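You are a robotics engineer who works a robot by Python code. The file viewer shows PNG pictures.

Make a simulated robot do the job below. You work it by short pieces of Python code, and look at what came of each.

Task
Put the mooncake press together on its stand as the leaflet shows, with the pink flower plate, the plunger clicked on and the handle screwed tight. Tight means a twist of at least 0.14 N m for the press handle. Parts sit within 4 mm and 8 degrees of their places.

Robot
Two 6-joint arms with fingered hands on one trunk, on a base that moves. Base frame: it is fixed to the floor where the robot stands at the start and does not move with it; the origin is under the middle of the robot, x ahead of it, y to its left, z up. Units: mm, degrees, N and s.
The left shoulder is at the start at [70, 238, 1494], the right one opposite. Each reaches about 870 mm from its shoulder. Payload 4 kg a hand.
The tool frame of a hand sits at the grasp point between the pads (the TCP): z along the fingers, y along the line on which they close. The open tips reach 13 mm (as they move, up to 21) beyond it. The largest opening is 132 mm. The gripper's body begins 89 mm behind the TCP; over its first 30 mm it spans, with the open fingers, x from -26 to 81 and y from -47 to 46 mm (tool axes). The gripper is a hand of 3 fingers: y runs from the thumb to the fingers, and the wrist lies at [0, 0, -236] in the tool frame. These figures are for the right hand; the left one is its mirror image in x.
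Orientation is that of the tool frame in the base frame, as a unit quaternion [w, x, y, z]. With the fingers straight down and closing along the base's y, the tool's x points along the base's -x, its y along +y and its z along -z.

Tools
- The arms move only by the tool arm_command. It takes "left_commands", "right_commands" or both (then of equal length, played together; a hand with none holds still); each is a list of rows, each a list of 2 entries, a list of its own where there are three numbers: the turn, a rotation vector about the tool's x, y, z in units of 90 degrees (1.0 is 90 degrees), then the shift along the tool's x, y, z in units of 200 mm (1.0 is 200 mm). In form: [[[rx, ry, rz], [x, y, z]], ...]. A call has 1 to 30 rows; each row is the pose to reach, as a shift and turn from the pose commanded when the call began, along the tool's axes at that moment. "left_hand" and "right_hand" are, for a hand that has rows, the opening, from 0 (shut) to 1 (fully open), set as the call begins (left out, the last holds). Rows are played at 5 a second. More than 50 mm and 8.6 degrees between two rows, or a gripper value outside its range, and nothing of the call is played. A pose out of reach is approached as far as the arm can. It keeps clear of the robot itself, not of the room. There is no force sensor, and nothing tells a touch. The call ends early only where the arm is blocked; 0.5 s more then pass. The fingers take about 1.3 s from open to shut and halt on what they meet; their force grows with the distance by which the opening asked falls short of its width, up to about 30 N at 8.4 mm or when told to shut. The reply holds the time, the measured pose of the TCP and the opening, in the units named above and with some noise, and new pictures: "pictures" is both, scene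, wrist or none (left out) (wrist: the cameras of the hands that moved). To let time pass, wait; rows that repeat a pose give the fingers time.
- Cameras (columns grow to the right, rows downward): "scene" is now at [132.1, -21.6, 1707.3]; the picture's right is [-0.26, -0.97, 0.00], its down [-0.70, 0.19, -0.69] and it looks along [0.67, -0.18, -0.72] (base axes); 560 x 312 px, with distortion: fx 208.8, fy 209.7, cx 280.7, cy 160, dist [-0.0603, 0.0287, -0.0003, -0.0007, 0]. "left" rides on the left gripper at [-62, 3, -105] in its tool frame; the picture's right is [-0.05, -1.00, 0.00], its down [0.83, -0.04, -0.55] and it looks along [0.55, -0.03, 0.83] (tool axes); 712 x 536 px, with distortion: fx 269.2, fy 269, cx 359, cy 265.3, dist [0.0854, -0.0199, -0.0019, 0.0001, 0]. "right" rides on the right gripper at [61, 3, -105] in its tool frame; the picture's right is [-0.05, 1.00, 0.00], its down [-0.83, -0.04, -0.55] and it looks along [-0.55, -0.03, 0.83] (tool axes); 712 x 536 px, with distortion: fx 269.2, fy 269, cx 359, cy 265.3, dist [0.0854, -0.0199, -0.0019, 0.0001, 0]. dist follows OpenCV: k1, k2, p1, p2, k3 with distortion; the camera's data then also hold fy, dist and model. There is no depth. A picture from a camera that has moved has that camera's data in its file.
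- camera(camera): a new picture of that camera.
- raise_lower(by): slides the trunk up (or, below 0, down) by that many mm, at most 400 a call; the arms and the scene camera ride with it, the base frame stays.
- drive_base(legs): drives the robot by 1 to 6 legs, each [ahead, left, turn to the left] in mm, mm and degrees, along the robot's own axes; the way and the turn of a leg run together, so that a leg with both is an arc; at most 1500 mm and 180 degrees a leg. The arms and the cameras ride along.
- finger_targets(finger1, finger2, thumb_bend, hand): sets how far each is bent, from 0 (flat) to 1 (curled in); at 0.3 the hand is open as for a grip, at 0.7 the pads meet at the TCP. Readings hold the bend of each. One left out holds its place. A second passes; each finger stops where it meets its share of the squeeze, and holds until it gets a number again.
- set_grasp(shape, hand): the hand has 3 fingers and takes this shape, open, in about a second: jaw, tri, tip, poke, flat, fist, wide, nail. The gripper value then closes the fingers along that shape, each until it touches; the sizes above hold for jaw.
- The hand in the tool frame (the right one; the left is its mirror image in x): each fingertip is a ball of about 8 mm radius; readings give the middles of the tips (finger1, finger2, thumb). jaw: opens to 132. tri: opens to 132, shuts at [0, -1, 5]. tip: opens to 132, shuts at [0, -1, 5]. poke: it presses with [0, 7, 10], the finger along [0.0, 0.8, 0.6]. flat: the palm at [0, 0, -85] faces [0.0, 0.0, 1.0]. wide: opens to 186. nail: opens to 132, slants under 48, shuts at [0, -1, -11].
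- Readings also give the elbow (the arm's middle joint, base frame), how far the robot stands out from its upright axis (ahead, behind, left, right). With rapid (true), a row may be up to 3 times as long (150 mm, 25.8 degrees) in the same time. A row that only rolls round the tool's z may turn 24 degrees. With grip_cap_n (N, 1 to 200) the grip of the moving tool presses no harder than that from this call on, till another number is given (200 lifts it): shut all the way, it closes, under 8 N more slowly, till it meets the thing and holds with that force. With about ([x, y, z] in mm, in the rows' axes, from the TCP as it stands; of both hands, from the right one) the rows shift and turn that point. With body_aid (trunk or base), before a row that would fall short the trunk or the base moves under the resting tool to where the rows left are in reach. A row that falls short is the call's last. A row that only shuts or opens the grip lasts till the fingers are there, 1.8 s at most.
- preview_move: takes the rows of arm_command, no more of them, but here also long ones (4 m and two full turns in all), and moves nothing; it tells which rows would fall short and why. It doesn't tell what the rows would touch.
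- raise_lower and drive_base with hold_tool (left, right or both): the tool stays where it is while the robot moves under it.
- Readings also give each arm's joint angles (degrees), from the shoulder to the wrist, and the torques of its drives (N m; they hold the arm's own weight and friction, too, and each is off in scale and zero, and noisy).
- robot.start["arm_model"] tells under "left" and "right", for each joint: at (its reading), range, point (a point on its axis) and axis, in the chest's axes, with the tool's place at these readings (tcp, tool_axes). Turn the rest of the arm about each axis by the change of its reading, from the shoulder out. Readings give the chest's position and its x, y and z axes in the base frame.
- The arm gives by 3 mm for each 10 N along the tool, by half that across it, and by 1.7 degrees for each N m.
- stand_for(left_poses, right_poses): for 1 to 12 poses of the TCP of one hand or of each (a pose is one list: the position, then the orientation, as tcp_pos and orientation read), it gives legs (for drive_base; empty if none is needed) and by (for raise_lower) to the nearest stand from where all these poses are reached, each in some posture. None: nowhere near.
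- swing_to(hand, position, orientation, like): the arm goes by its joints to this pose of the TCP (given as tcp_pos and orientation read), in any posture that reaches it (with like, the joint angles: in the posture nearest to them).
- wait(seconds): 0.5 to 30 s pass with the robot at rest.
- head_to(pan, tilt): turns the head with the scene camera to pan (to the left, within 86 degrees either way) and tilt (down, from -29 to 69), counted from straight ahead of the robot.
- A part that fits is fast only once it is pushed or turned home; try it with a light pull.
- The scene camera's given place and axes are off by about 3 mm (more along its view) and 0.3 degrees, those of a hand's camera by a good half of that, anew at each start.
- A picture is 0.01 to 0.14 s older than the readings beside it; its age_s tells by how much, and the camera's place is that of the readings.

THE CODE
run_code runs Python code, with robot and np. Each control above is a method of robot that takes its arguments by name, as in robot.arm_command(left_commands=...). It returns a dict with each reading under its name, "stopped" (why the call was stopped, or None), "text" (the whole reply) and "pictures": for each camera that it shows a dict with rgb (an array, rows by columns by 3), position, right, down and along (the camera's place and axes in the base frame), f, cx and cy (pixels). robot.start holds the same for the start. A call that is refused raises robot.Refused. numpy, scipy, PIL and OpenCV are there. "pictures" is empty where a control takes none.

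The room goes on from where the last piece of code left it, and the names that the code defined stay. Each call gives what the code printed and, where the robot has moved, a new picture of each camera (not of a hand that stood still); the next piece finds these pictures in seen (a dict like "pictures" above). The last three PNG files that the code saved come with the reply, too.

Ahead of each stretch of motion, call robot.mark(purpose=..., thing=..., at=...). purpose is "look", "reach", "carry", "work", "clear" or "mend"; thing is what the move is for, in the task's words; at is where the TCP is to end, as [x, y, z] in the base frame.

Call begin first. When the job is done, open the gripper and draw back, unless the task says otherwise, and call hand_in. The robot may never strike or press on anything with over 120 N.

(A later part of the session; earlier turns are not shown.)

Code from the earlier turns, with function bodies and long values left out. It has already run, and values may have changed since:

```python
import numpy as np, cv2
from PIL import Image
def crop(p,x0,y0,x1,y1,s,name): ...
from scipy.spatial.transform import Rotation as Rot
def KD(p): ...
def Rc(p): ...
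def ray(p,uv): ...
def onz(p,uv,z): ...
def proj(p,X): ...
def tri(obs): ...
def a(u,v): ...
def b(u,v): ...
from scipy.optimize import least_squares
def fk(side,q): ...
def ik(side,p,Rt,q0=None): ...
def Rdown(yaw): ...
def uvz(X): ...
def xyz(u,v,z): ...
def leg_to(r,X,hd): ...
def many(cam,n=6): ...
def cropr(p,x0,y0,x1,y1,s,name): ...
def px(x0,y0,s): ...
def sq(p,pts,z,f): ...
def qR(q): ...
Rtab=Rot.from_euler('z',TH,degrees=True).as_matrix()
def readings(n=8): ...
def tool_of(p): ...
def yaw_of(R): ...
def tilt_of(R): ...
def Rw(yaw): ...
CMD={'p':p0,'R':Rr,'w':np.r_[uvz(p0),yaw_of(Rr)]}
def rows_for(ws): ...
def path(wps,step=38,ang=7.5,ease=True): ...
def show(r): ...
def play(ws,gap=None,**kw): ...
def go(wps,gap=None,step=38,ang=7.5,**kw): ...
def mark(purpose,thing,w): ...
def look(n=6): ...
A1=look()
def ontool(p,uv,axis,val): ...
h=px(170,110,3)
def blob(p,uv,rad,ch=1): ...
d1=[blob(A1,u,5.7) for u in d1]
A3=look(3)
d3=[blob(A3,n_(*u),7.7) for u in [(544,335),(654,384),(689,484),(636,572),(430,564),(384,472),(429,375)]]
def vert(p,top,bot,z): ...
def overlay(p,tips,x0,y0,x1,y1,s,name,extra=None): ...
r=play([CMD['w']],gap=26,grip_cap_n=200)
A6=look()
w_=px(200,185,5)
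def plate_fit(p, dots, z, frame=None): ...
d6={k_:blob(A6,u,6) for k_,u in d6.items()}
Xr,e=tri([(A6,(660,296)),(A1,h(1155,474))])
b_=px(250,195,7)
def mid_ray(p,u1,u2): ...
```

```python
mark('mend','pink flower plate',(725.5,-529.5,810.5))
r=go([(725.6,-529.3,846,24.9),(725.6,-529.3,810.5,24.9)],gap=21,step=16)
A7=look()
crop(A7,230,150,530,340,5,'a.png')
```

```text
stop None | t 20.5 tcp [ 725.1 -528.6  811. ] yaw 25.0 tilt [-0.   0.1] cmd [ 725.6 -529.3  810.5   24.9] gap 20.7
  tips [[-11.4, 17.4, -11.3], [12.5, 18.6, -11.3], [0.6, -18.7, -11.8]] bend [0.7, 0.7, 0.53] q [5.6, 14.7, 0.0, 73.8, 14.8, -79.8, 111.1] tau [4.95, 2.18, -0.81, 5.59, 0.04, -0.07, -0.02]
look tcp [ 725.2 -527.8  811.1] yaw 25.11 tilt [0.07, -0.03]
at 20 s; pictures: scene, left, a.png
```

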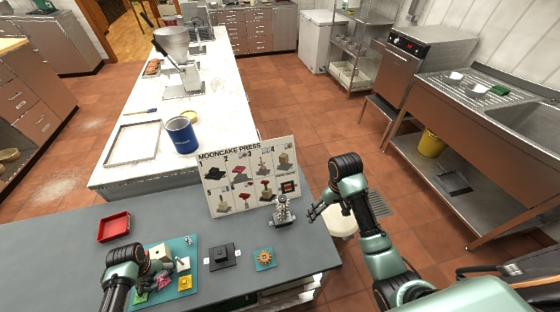

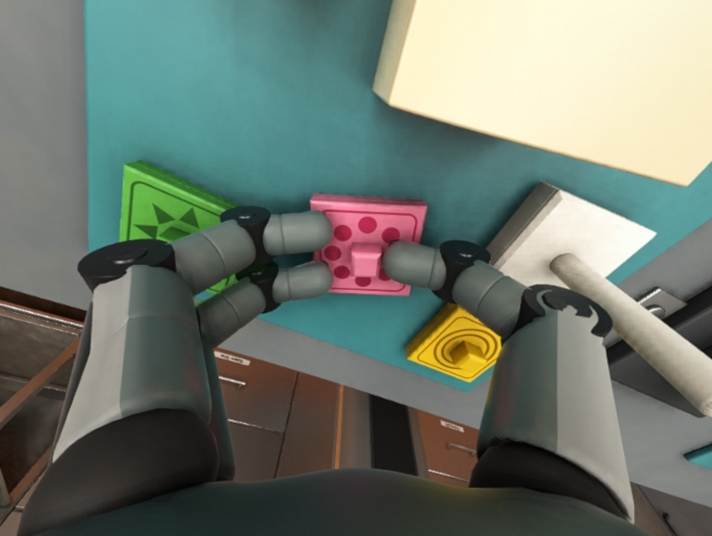

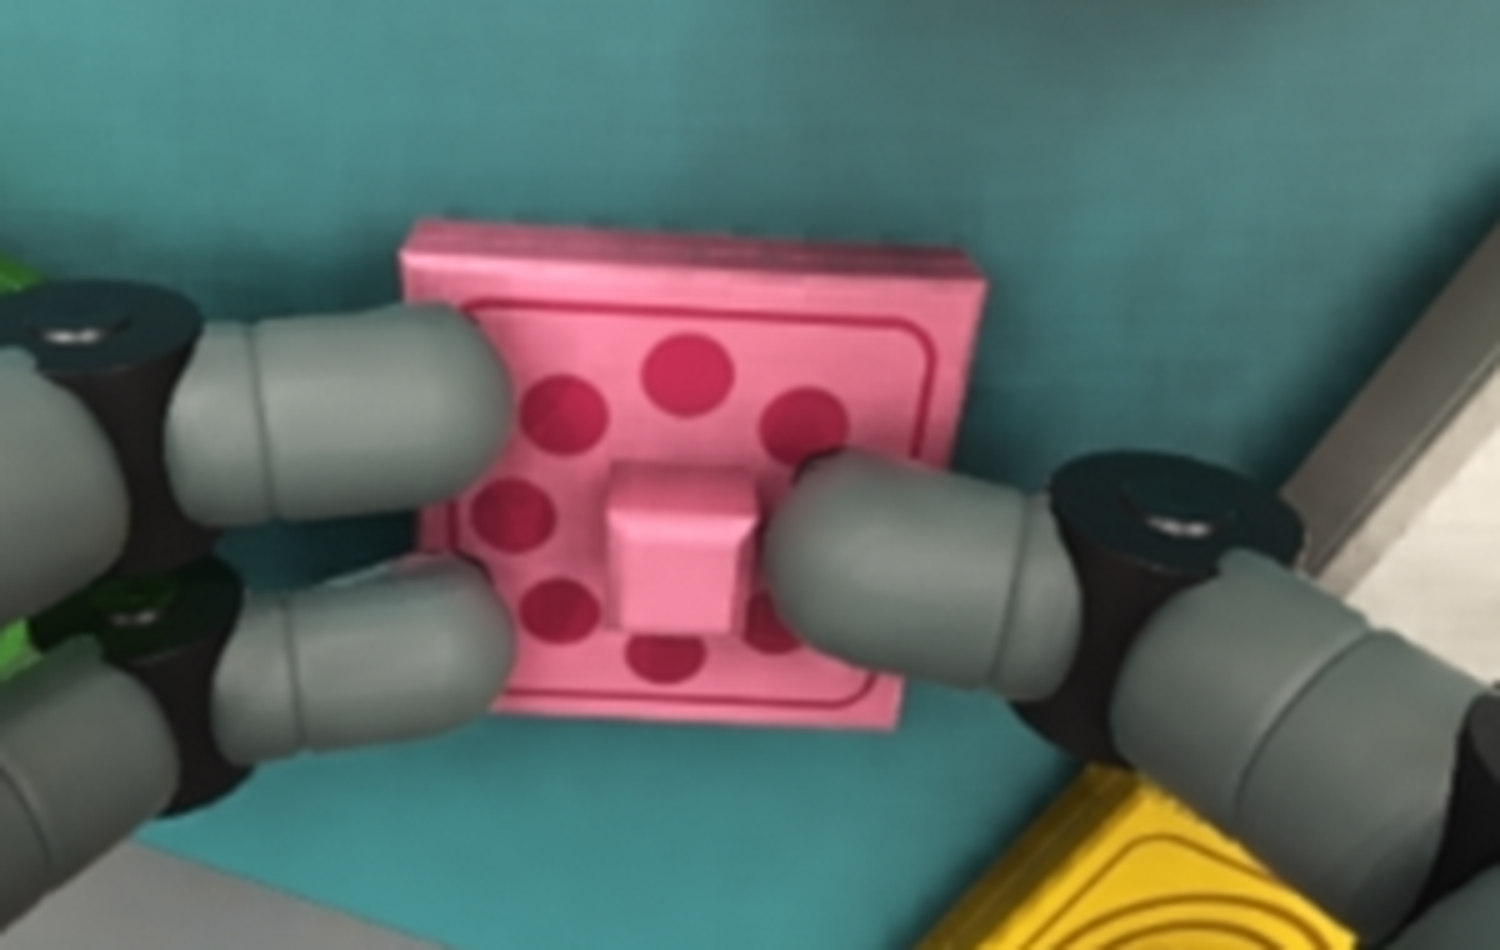

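```python
r=play([np.array([725.6,-529.8,809,24.9])])
r=play([CMD['w']]*6,gap=0,grip_cap_n=5)
A8=look()
crop(A8,230,150,530,340,5,'a.png')
```

```text
stop None | t 21.1 tcp [ 725.3 -528.7  810.9] yaw 25.0 tilt [-0.   0.1] cmd [ 725.6 -529.8  809.    24.9] gap 20.8
  tips [[-11.4, 17.4, -11.3], [12.5, 18.6, -11.3], [0.6, -18.7, -11.8]] bend [0.7, 0.7, 0.53] q [5.6, 14.6, 0.0, 73.7, 14.7, -79.8, 111.1] tau [4.96, 2.2, -0.81, 5.7, 0.18, 0.15, -0.03]
stop None | t 22.6 tcp [ 726.9 -528.9  811.2] yaw 25.0 tilt [0.1 0. ] cmd [ 725.6 -529.8  809.    24.9] gap 7.3
  tips [[-12.1, 6.9, -12.1], [12.4, 10.5, -12.2], [0.3, -14.8, -12.4]] bend [0.75, 0.74, 0.55] q [5.7, 14.5, 0.0, 73.6, 14.6, -79.7, 111.0] tau [4.71, 2.5, -0.84, 5.32, -0.04, -0.05, -0.04]
look tcp [ 726.4 -529.4  810.2] yaw 25.08 tilt [0.07, -0.01]
at 23 s; pictures: scene, left, a.png
```

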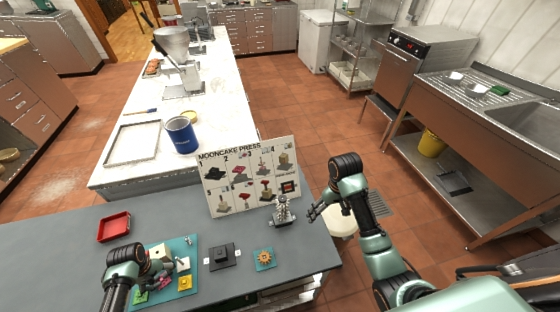

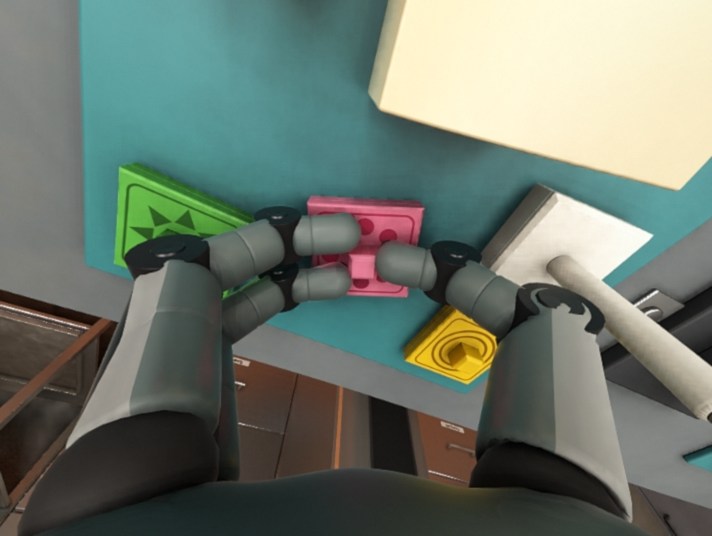

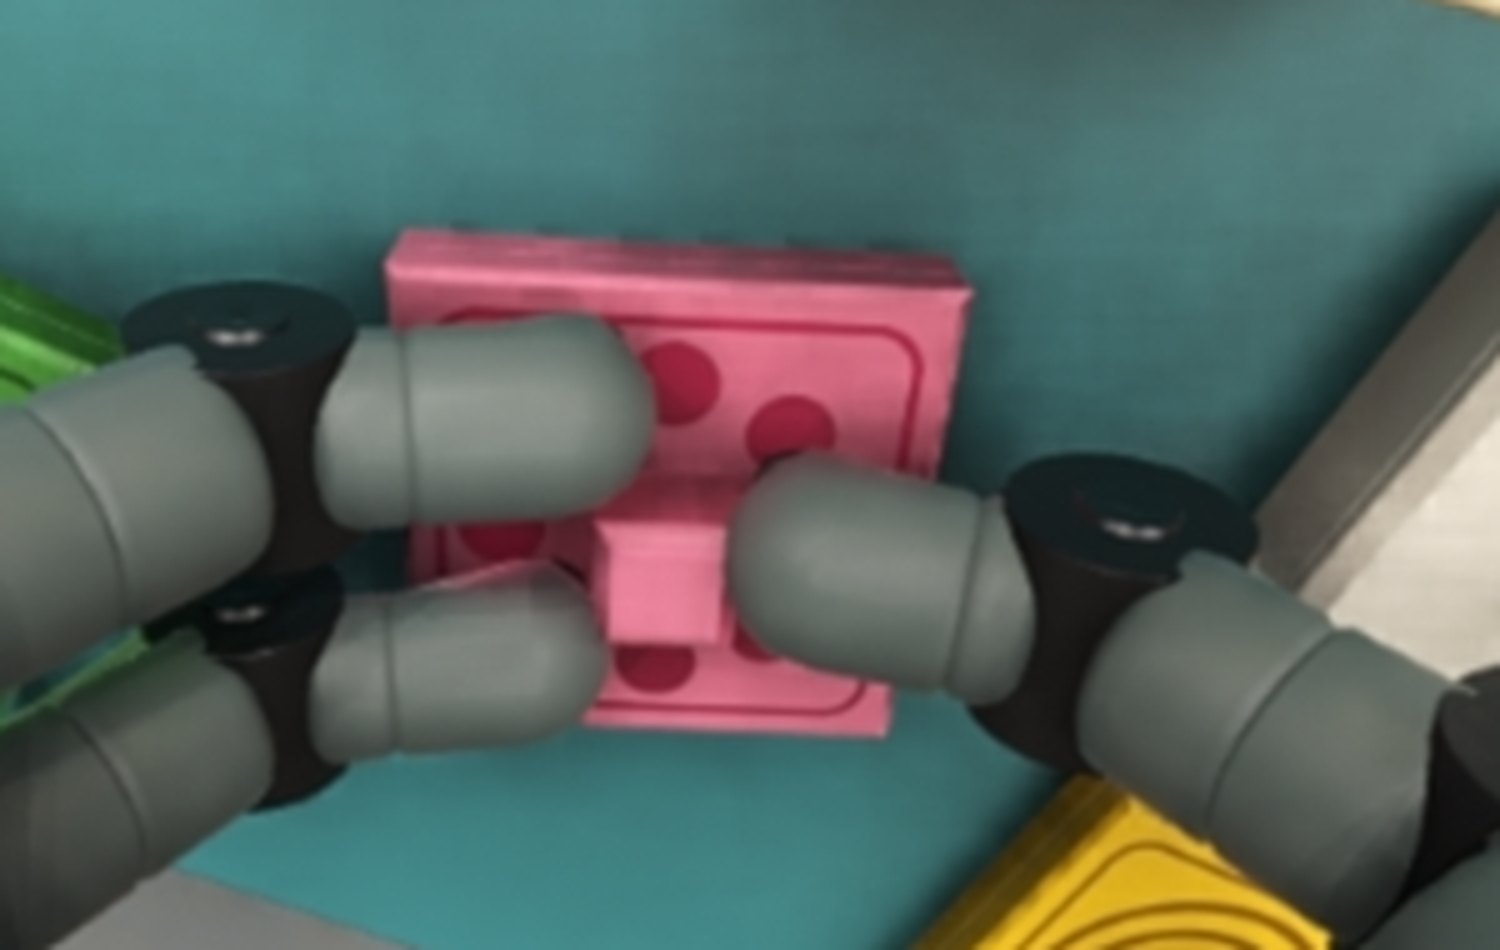

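```python
r=robot.wait(seconds=1.0);show(r)
A9=look()
crop(A9,280,180,450,310,8,'a.png')
```

```text
stop None | t 23.6 tcp [ 727.  -529.   811.1] yaw 24.8 tilt [0.2 0.2] cmd [ 725.6 -529.8  809.    24.9] gap 7.2
  tips [[-11.7, 6.5, -12.1], [12.4, 10.5, -12.2], [0.3, -14.8, -12.4]] bend [0.76, 0.74, 0.55] q [5.7, 14.4, 0.0, 73.7, 14.5, -79.6, 111.0] tau [4.29, 2.23, -0.84, 5.25, 0.15, -0.09, 0.01]
look tcp [ 726.9 -528.5  811.1] yaw 25.04 tilt [0.24, 0.11]
at 24 s; pictures: scene, a.png
```

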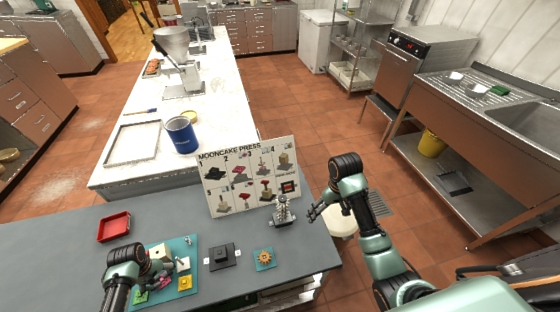

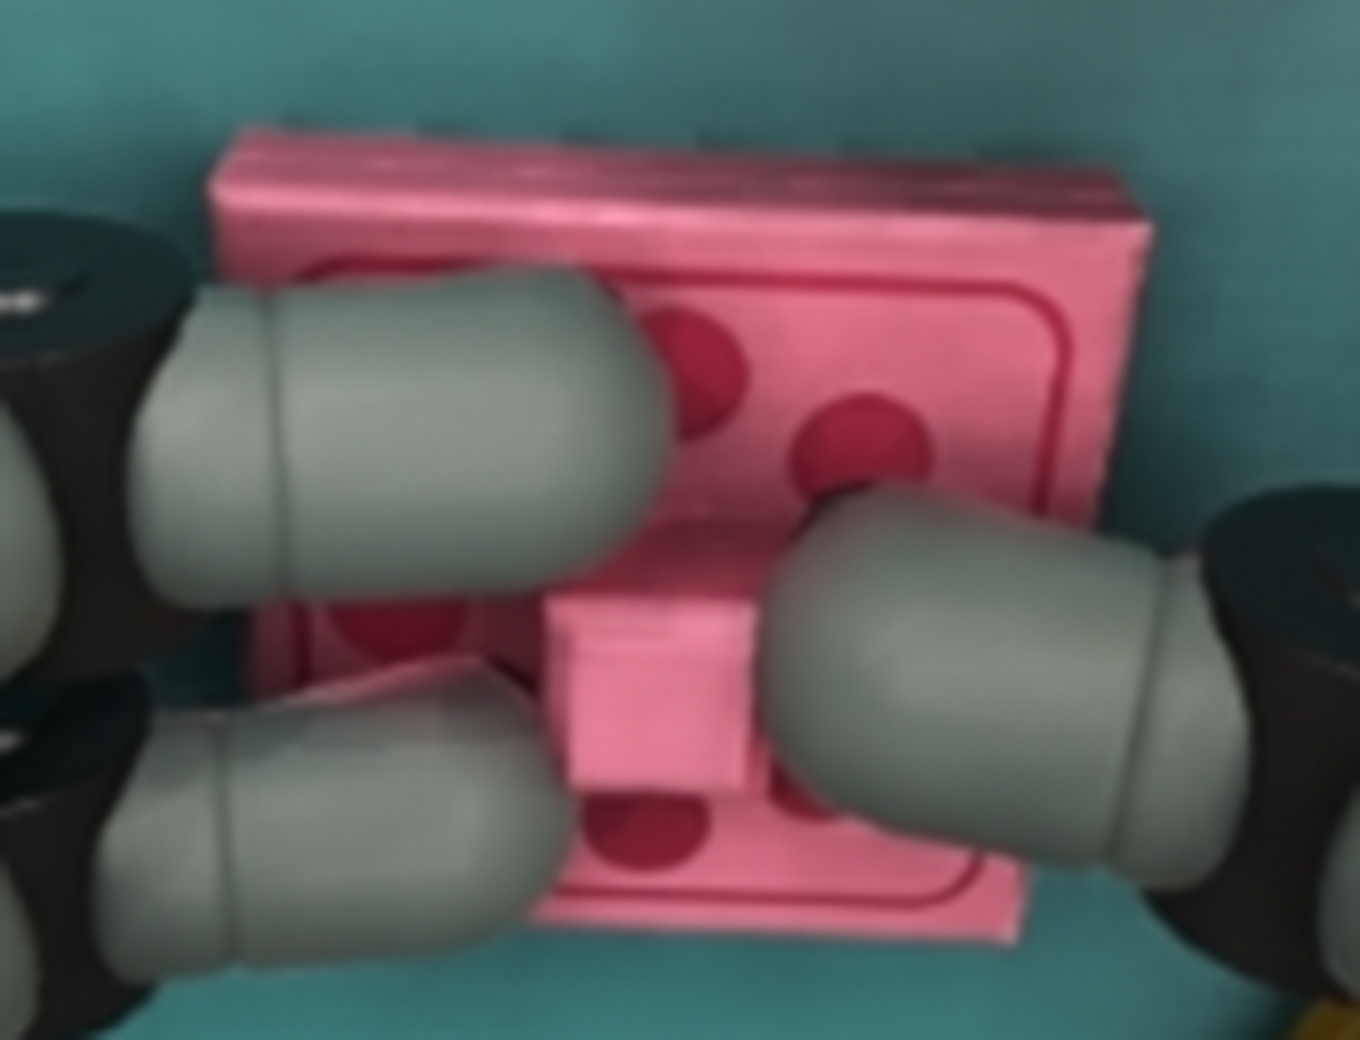

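```python
mark('carry','pink flower plate',(756,-747.5,860))
r=play([np.array([725.6,-529.8,z,24.9]) for z in (812,816,822,830)])
A10=look()
crop(A10,280,180,450,310,8,'a.png')
```

```text
stop None | t 24.9 tcp [ 725.2 -528.5  828.6] yaw 25.0 tilt [0.1 0.1] cmd [ 725.6 -529.8  830.    24.9] gap 3.6
  tips [[-11.8, 4.8, -12.0], [12.4, 8.9, -11.6], [0.2, -14.8, -12.3]] bend [0.76, 0.74, 0.56] q [4.4, 15.4, 0.0, 78.6, 15.4, -83.2, 112.1] tau [6.1, 3.43, -0.79, 7.44, 0.1, -0.11, -0.03]
look tcp [ 724.5 -529.2  828.8] yaw 25.13 tilt [0.25, -0.06]
at 25 s; pictures: scene, left, a.png
```

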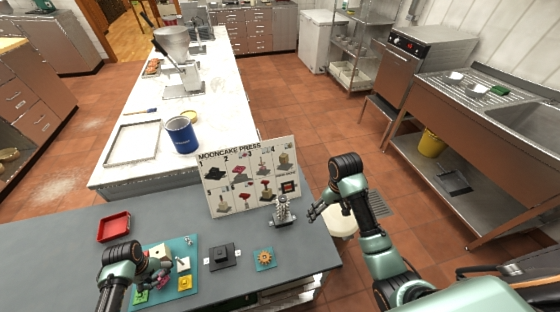

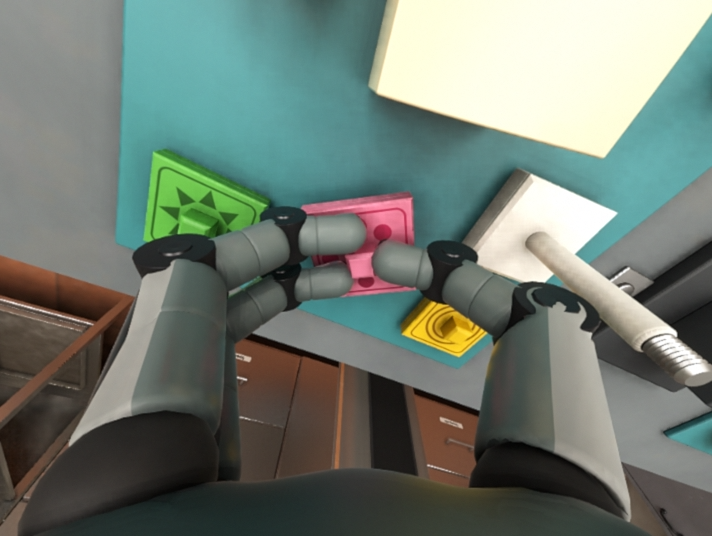

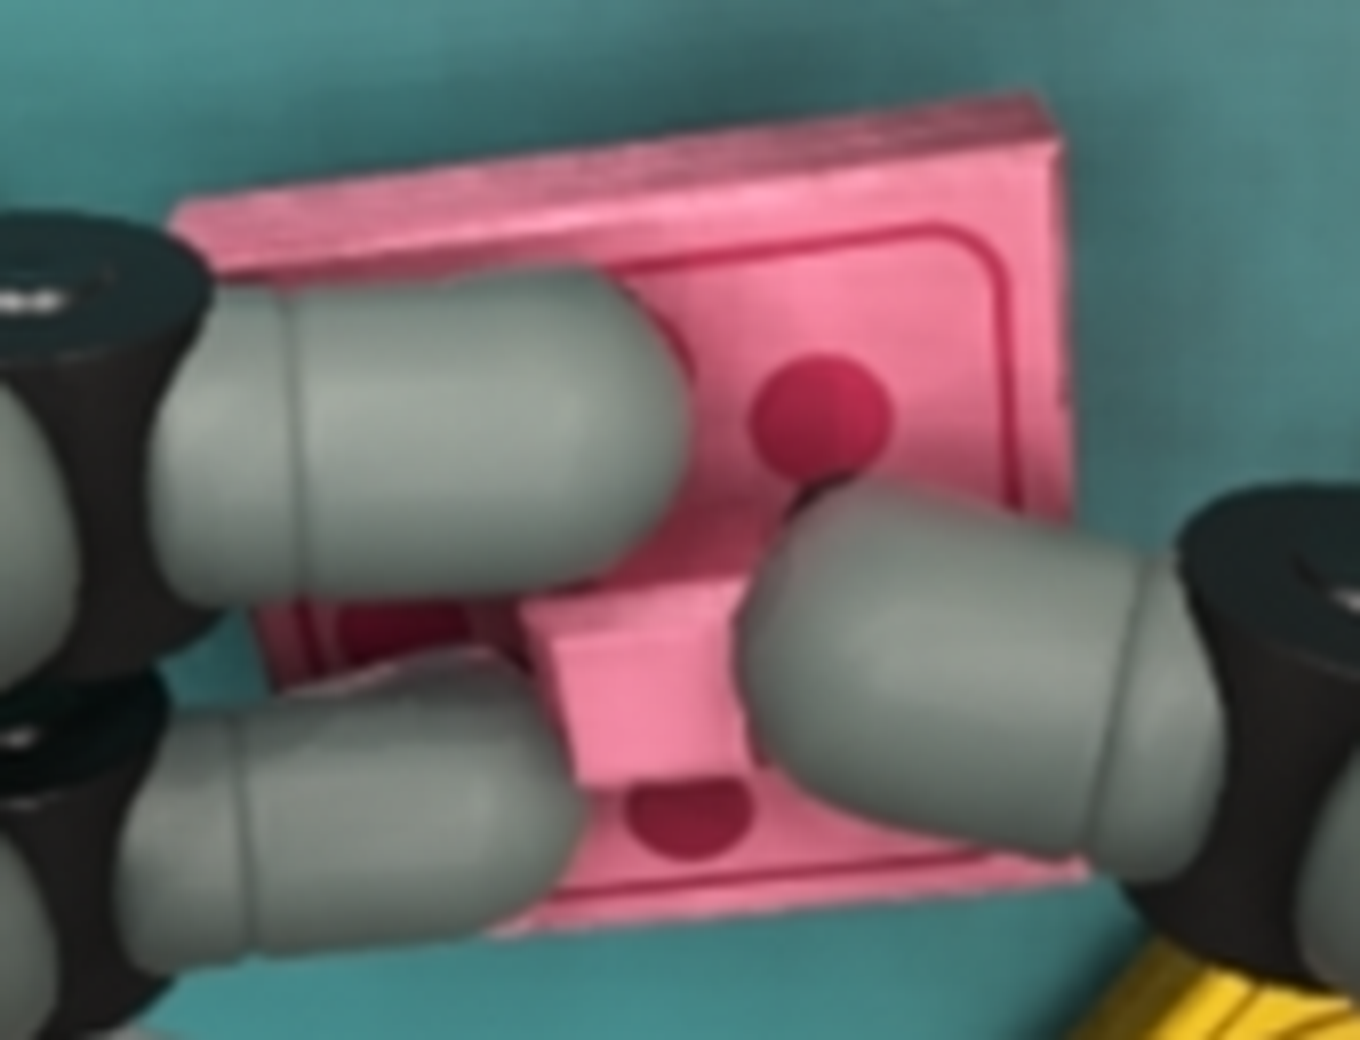

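```python
r=robot.wait(seconds=1.0);show(r)
A11=look()
crop(A11,280,180,450,310,8,'a.png')
```

```text
stop None | t 25.9 tcp [ 725.3 -527.9  828.6] yaw 25.0 tilt [-0.   0.1] cmd [ 725.6 -529.8  830.    24.9] gap 2.8
  tips [[-12.0, 3.7, -11.9], [12.0, 9.3, -9.9], [0.2, -14.8, -12.3]] bend [0.76, 0.74, 0.57] q [4.4, 15.4, 0.0, 78.5, 15.4, -83.2, 112.1] tau [6.1, 3.05, -0.66, 8.05, 0.01, -0.13, 0.0]
look tcp [ 724.6 -528.8  829. ] yaw 25.11 tilt [0.23, -0.04]
at 26 s; pictures: scene, a.png
```

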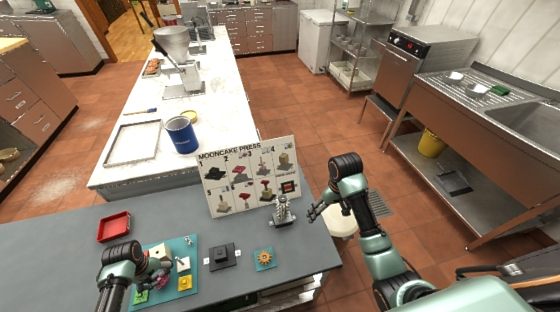

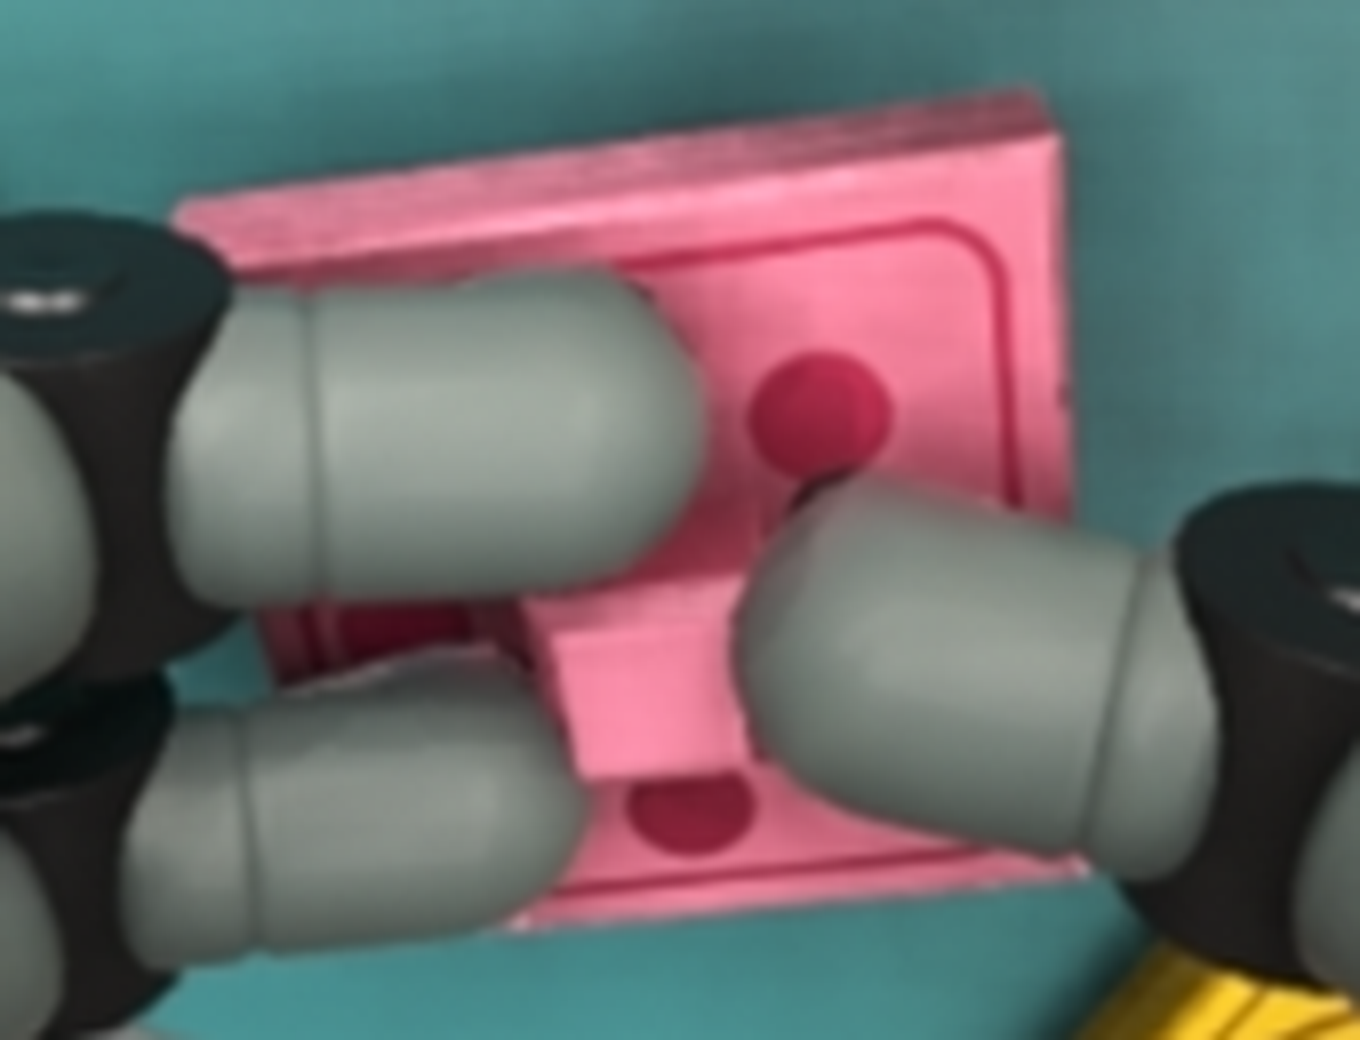

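```python
def pose_R(x): return Rot.from_euler('zyx',x[3:6],degrees=True).as_matrix()   # yaw first, then tilts
def W(x,Pm): return (np.atleast_2d(Pm)@pose_R(x).T+x[:3])@Rtab.T
def fit(obs,x0,fix=(),prior=None):
    # obs: (p,'p',model point,uv) or (p,'l',(A,B),uv)
    x0=np.array(x0,float);fr=[i for i in range(6) if i not in fix]
    def f(y):
        x=x0.copy();x[fr]=y;out=[]
        for p,kind,M,uv in obs:
            o,d=ray(p,uv)
            if kind=='p':
                v=W(x,M)[0]-o;v/=np.linalg.norm(v);out+=list(np.cross(v,d)*269)
            else:
                A,B=W(x,np.array(M,float))-o;n=np.cross(A,B);out.append(269*n@d/np.linalg.norm(n))
        if prior: out+=[(x[i]-x0[i])*w for i,w in prior.items()]
        return np.array(out)
    s=least_squares(f,x0[fr]);x=x0.copy();x[fr]=s.x
    print('fit',x.round(2).tolist(),'rms',round(float(np.sqrt((s.fun**2).mean())),2),'max',round(float(np.abs(s.fun).max()),2));return x
def box_edges(hx,hy,z0,z1):
    C=[(hx,hy),(hx,-hy),(-hx,-hy),(-hx,hy)];E=[]
    for i in range(4):
        A,B=C[i],C[(i+1)%4];E+=[((*A,z0),(*B,z0)),((*A,z1),(*B,z1)),((*A,z0),(*A,z1))]
    return E
def circ(rad,z,c=(0,0),n=24):
    t=np.linspace(0,2*np.pi,n+1);Q=[(c[0]+rad*np.cos(a_),c[1]+rad*np.sin(a_),z) for a_ in t];return list(zip(Q[:-1],Q[1:]))
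def draw(p,items,x0,y0,x1,y1,s,name,gam=1):
    src=(255*(p['rgb'][y0:y1,x0:x1]/255.)**gam).astype(np.uint8)
    im=np.array(Image.fromarray(src).resize(((x1-x0)*s,(y1-y0)*s),Image.BICUBIC))
    for x,E,col in items:
        for A,B in E:
            n=max(2,int(np.linalg.norm(np.subtract(A,B))/1.0));Q=proj(p,W(np.array(x,float),np.linspace(A,B,n)))
            for uv in Q: cv2.circle(im,(int(round((uv[0]-x0+.5)*s-.5)),int(round((uv[1]-y0+.5)*s-.5))),1,col,-1)
    Image.fromarray(im).save(name)
H=23.1
def dot(k_): return (14.3*np.cos(np.radians(-45*k_)),14.3*np.sin(np.radians(-45*k_)),0)
eB=((H,H,0),(H,-H,0));eR=((H,-H,0),(-H,-H,0));eF=((-H,-H,0),(-H,H,0));eL=((-H,H,0),(H,H,0))
PLATE=box_edges(H,H,-8,0)+box_edges(6.1,6.1,0,7.5)+sum([circ(3.8,0,dot(i)[:2],12) for i in range(8)],[])
q_=px(280,180,8)
x9=fit([(A9,'p',(H,H,0),q_(209,186)),(A9,'p',(H,-H,0),q_(1153,224)),(A9,'p',(-H,-H,0),q_(1019,944)),(A9,'p',dot(1),q_(862,455)),(A9,'l',eF,q_(540,921)),(A9,'l',eL,q_(246,680))],[726,-529,815,25,0,0])
x11=fit([(A11,'p',(H,-H,0),q_(1061,134)),(A11,'p',(-H,-H,0),q_(1089,877)),(A11,'p',dot(1),q_(821,415)),(A11,'l',eF,q_(510,930)),(A11,'l',eL,q_(262,640)),(A11,'l',eB,q_(300,258)),(A11,'p',(H,H,-8),q_(181,199)),(A11,'p',(H,-H,-8),q_(1034,87))],[726,-529,833,35,0,0])
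draw(A11,[(x11,PLATE,(255,255,0))],280,180,450,310,8,'a.png')
def inhand(p,x):
    Ro=Rtab@pose_R(x);return p['R'].T@(xyz(*x[:3])-p['t']),p['R'].T@Ro
print(inhand(A11,x11)[0],inhand(A9,x9)[0])
```

```text
fit [726.85, -530.04, 815.7, 25.65, -0.94, -0.41] rms 0.14 max 0.32
fit [723.97, -530.7, 831.18, 36.74, -0.92, -1.29] rms 0.48 max 1.33
[ 1.4 -1.5 -2.2] [ 0.6 -1.4 -4.6]
at 26 s; pictures: a.png
```

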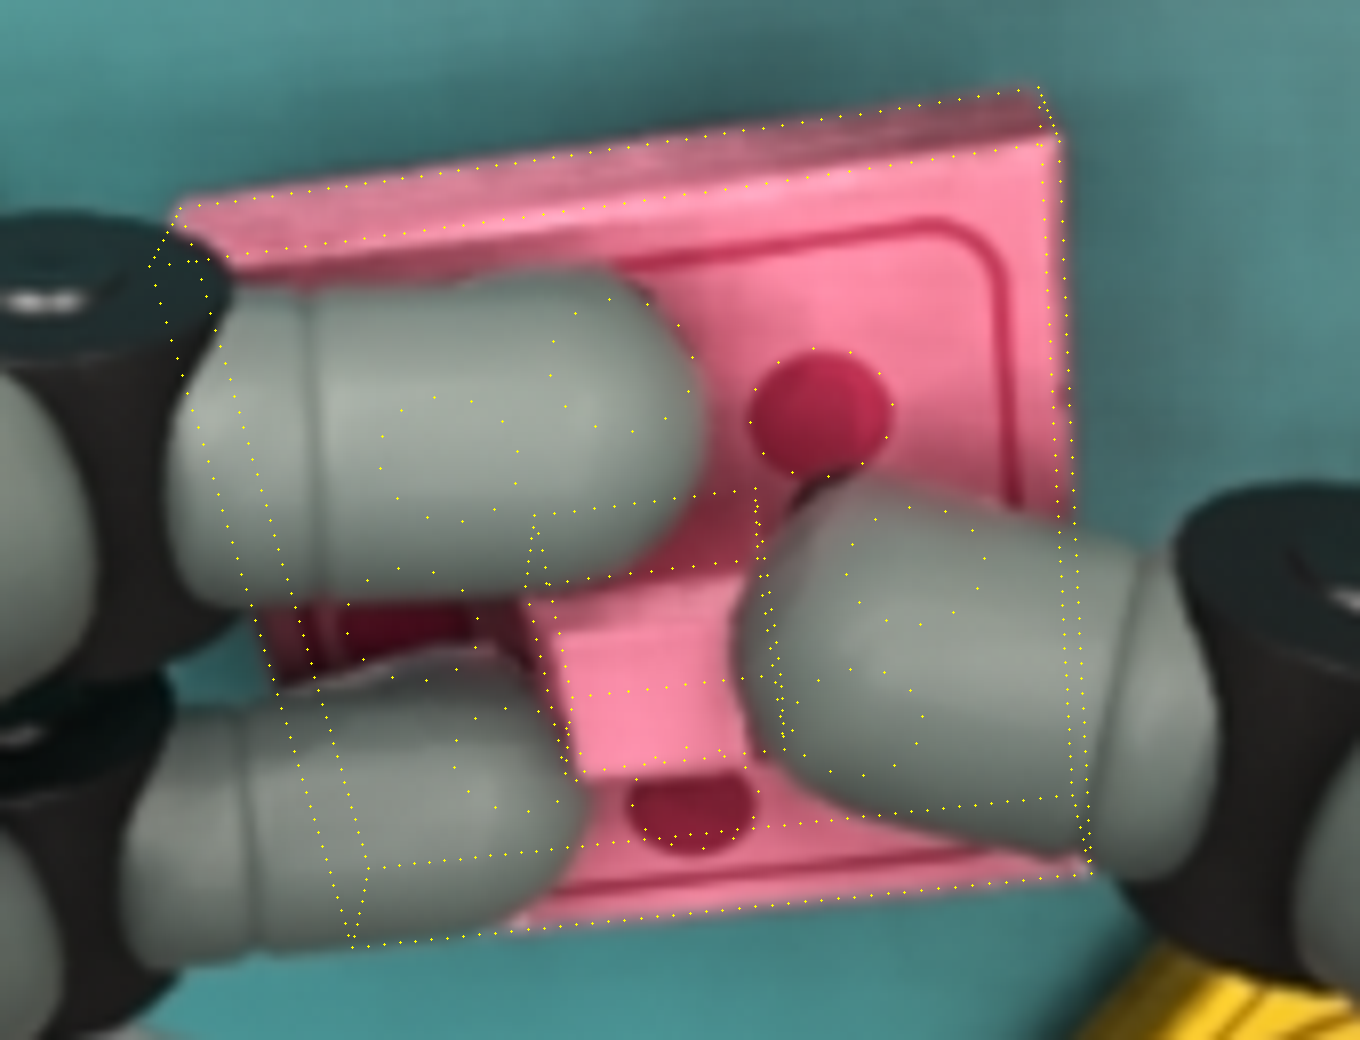

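```python
mark('carry','pink flower plate',(758.5,-746.3,853))
r=go([(719,-531,870,22),(714,-580,902,10),(722,-670,905,-4),(758.5,-746.3,888,-11.6)],step=24,ang=5)
B1=look()
crop(B1,240,80,500,320,5,'a.png')
```

```text
stop None | t 28.4 tcp [ 728.7 -694.5  902.8] yaw -6.7 tilt [0.3 0.2] cmd [ 758.5 -746.3  888.   -11.6] gap 2.8
  tips [[-12.0, 3.7, -11.9], [12.0, 9.3, -9.9], [0.2, -14.8, -12.3]] bend [0.76, 0.74, 0.57] q [3.3, -10.0, 0.0, 95.0, -10.2, -97.9, 82.4] tau [5.73, -1.45, -0.78, 8.34, 0.18, -0.14, 0.04]
look tcp [ 728.1 -694.9  903.6] yaw -6.66 tilt [0.3, -0.03]
at 28 s; pictures: scene, left, a.png
```

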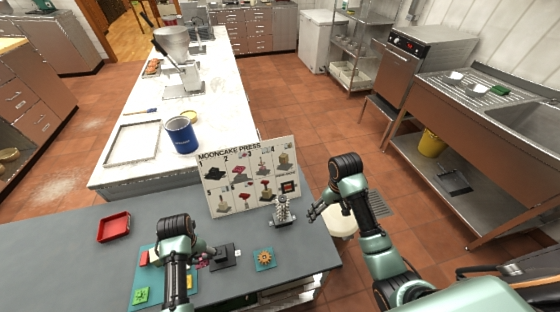

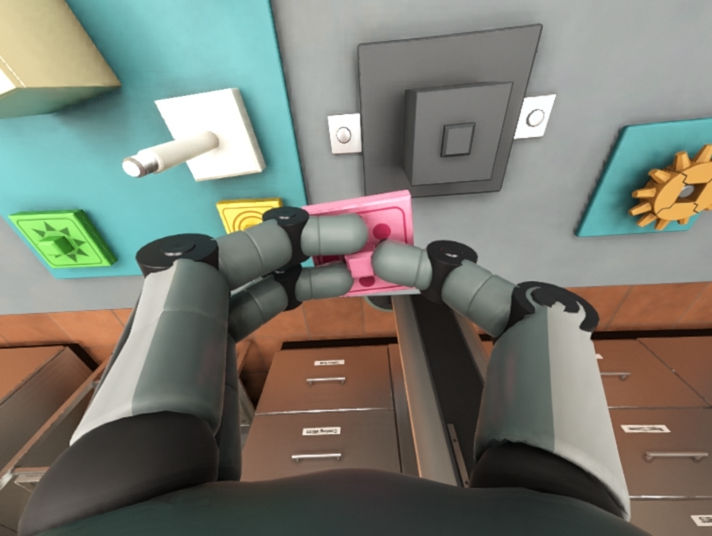

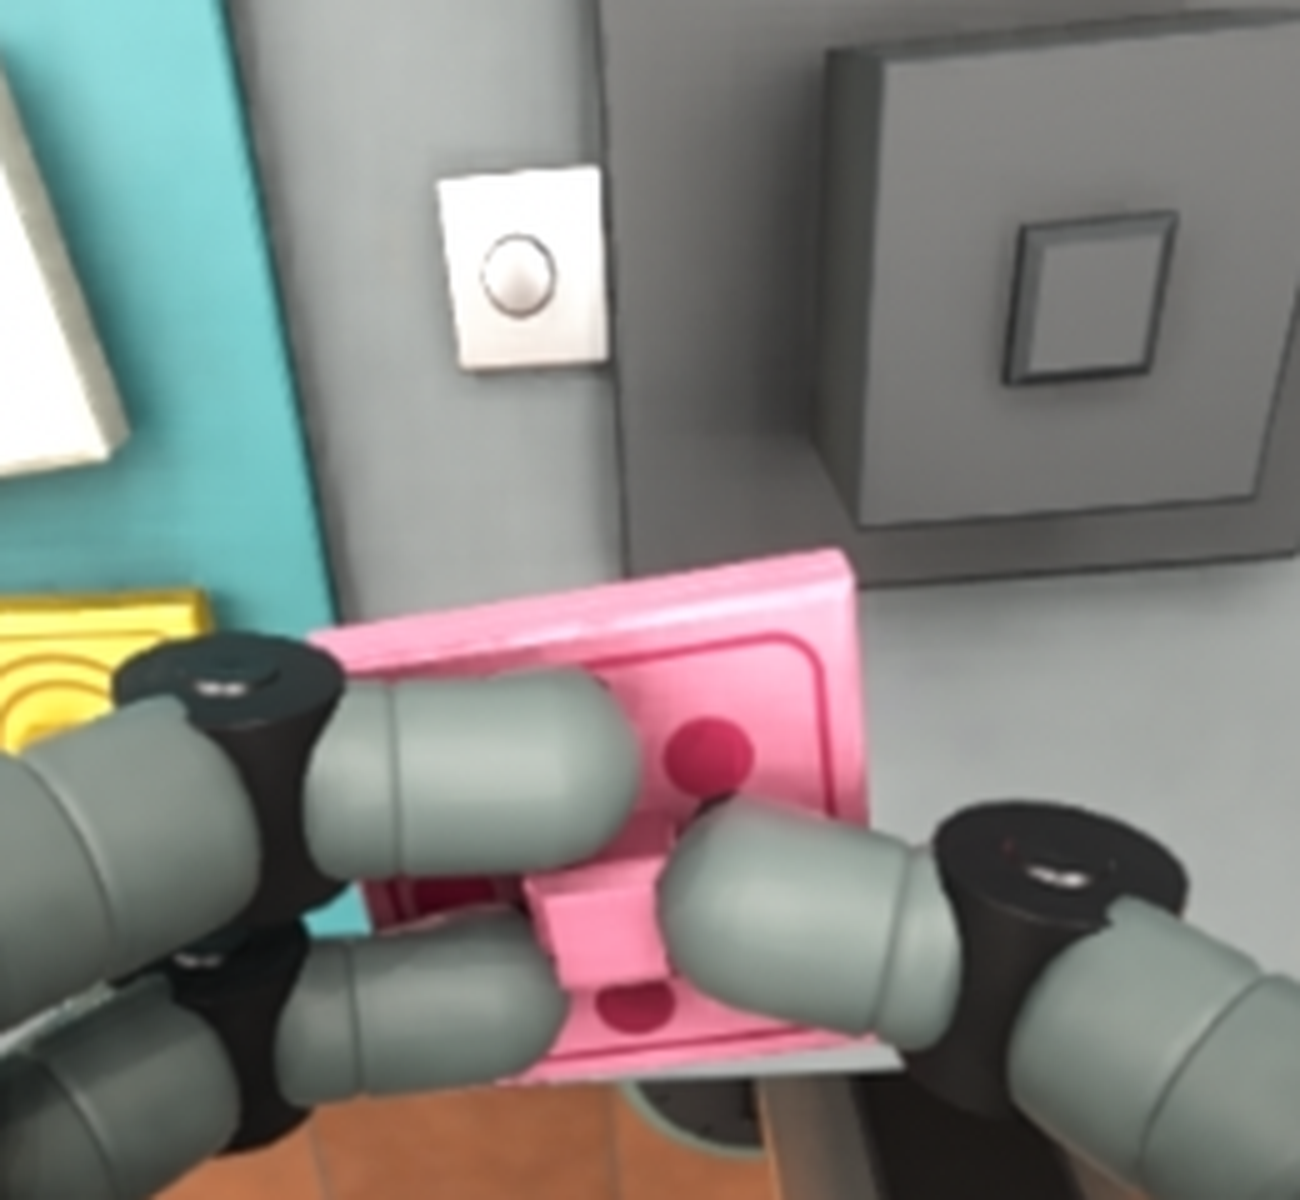

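```python
print(r['text'])
CMD.update(p=B1['t'],R=B1['R'],w=np.r_[uvz(B1['t']),yaw_of(B1['R'])])
ws=path([(758.5,-746.3,888,-11.6),(758.5,-746.3,850,-11.6)],24,5)
pv=robot.preview_move(left_commands=rows_for(ws));print(pv['text'])
```

```text
time: 28.4
left_tcp_pos: [951.7, -328.1, 902.8]
left_orientation: [0.002, -0.156, 0.988, 0.002]
left_finger_gap: 2.8
left_shape: nail
left_bend: [0.76, 0.74, 0.57]
left_fingertips: [[-12.0, 3.7, -11.9], [12.0, 9.3, -9.9], [0.2, -14.8, -12.3]]
left_joint angles: [3.3, -10.0, 0.0, 95.0, -10.2, -97.9, 82.4]
left_joint torques: [5.73, -1.45, -0.78, 8.34, 0.18, -0.14, 0.04]
left_elbow: [659.0, -459.5, 1126.1]
left hand out of reach, approached as far as the arm can: row 10 (row 10: the arm would meet the robot's body; short by 4.0 mm and 0.0 degrees)
right_tcp_pos: [1147.8, -748.3, 999.6]
right_orientation: [0.001, -0.213, 0.977, 0.001]
right_finger_gap: 131.6
right_shape: jaw
right_bend: [0.3, 0.3, 0.3]
right_fingertips: [[11.8, 73.6, 4.7], [-12.1, 74.1, 4.9], [-0.5, -74.5, 4.0]]
right_joint angles: [7.9, 10.1, 0.0, 107.6, 11.2, -115.0, -86.6]
right_joint torques: [8.94, 2.54, -0.01, 5.77, 0.02, -0.04, 0.09]
right_elbow: [881.9, -885.5, 1127.8]
left joints allow a turn about the tool's z of: [250.0, -90.0]
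trunk travel left (down, up): [-882.0, 58.0]
robot x, y, heading: [627.2, -676.8, 24.5]
stands out: [525.0, 269.0, 301.0, 368.0]
chest position: [631.0, -675.4, 1438.6]
chest axes: [[0.9097, 0.4152, -0.0018], [-0.4152, 0.9097, 0.0001], [0.0017, 0.0007, 1.0]]
head pan, tilt: [-15.1, 46.2]
left hand would fall short: row 1, 2, 3, 4, 5, 6 (row 1: the arm would meet the robot's body; short by 10.0 mm and 1.0 degrees; no clear posture reaches the last pose from here; it does with the base -71.0 mm ahead and -71.0 to the left; it does with the tool turned by [-15.0, -3.0, 0.0] degrees about the base axes; with body_aid the robot looks for a place from which the rows are in reach)
left fingertips at the last pose, as now bent (base frame): [[1010.0, -355.0, 861.0], [986.0, -355.0, 859.0], [1002.0, -375.0, 861.0]]
at 28 s; pictures: scene
```

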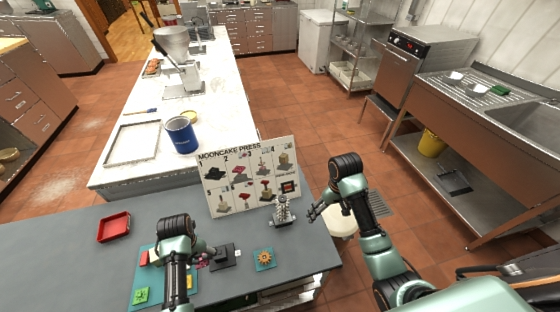

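```python
crop(B1,350,15,570,205,6,'a.png')
pts={'plunger':(764,-603,822,-85),'body':(811,-524,860,14),'spring':(845,-627,850,0),'handle':(818,-459,826,0),'stand lo':(757,-747,845,0),'stand hi':(757,-747,1005,0)}
def arm_at(bu,bv,hd,cz,u,v,z,yaw):
    Rb=Rot.from_euler('z',hd,degrees=True).as_matrix()
    return ik('left',Rb.T@np.array([u-bu,v-bv,z-cz])-[5,0,0],Rdown(yaw-hd))
for st in [(289,-950,0,1438),(289,-950,0,1420),(280,-920,-5,1438),(275,-915,-6,1438),(289,-880,-10,1438)]:
    print(st)
    for n,w in pts.items():
        q,e=arm_at(*st,*w);print('  ',n,q,round(e,1))
```

```text
(289, -950, 0, 1438)
   plunger [ 13.   13.3   0.   66.3  13.1 -80.1  -0.4] 0.0
   body [ 25.   20.5   0.   52.8  18.8 -79.9  91.6] 0.0
   spring [ 29.8   8.8   0.   48.    7.8 -78.4  84. ] 0.0
   handle [ 44.6  23.2   0.   10.7  18.9 -58.8  63.3] 4.6
   stand lo [  9.6  -4.8   0.   76.9  -4.8 -86.8  91.1] 0.0
   stand hi [  12.4   -7.2    0.   102.5   -7.8 -115.    88.3] 0.2
(289, -950, 0, 1420)
   plunger [ 12.1  13.9   0.   70.7  13.6 -83.5   0.4] 0.0
   body [ 23.8  21.4   0.   57.6  19.6 -83.5  92.7] 0.0
   spring [ 28.5   9.2   0.   53.4   8.1 -82.5  84.5] 0.0
   handle [ 38.3  24.1   0.   25.   20.2 -67.3  66.4] 0.0
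   stand lo [  9.2  -5.    0.   80.7  -5.  -90.2  90.8] 0.0
   stand hi [  12.3   -8.2    0.   104.3   -9.3 -115.    87.6] 13.0
(280, -920, -5, 1438)
   plunger [  9.   15.4   0.   70.8  15.3 -80.7   4.9] 0.0
   body [ 19.   23.7   0.   60.   22.5 -81.4  97.3] 0.0
   spring [ 25.4  11.2   0.   54.3  10.2 -80.4  88.4] 0.0
   handle [ 30.5  26.4   0.   32.5  24.4 -67.9  71.1] 0.0
   stand lo [  8.1  -3.4   0.   79.   -3.4 -87.3  95.6] 0.0
   stand hi [  10.9   -5.3    0.   104.4   -5.8 -115.    93.5] 3.0
(275, -915, -6, 1438)
   plunger [  8.9  15.8   0.   70.7  15.8 -80.5   5.8] 0.0
   body [ 18.7  24.2   0.   60.   23.1 -81.3  98.1] 0.0
   spring [ 25.5  11.7   0.   54.1  10.7 -80.3  89. ] 0.0
   handle [ 29.9  26.9   0.   33.   25.  -68.   71.8] 0.0
   stand lo [  8.4  -2.9   0.   78.7  -2.9 -87.3  96.6] 0.0
   stand hi [  11.2   -4.5    0.   104.1   -4.9 -115.    94.8] 3.0
(289, -880, -10, 1438)
   plunger [  2.   16.6   0.   79.   16.7 -81.6  11.8] 0.0
   body [  9.3  26.9   0.   71.6  26.7 -83.  105.7] 0.0
   spring [ 17.7  12.9   0.   65.2  12.4 -83.7  94.6] 0.0
   handle [ 15.2  30.1   0.   52.9  30.3 -73.1  81.6] 0.0
   stand lo [  3.9  -3.9   0.   84.   -3.9 -88.1 100.4] 0.0
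   stand hi [   6.7   -6.4    0.   109.2   -7.3 -115.    97.6] 6.7
at 28 s; pictures: a.png
```

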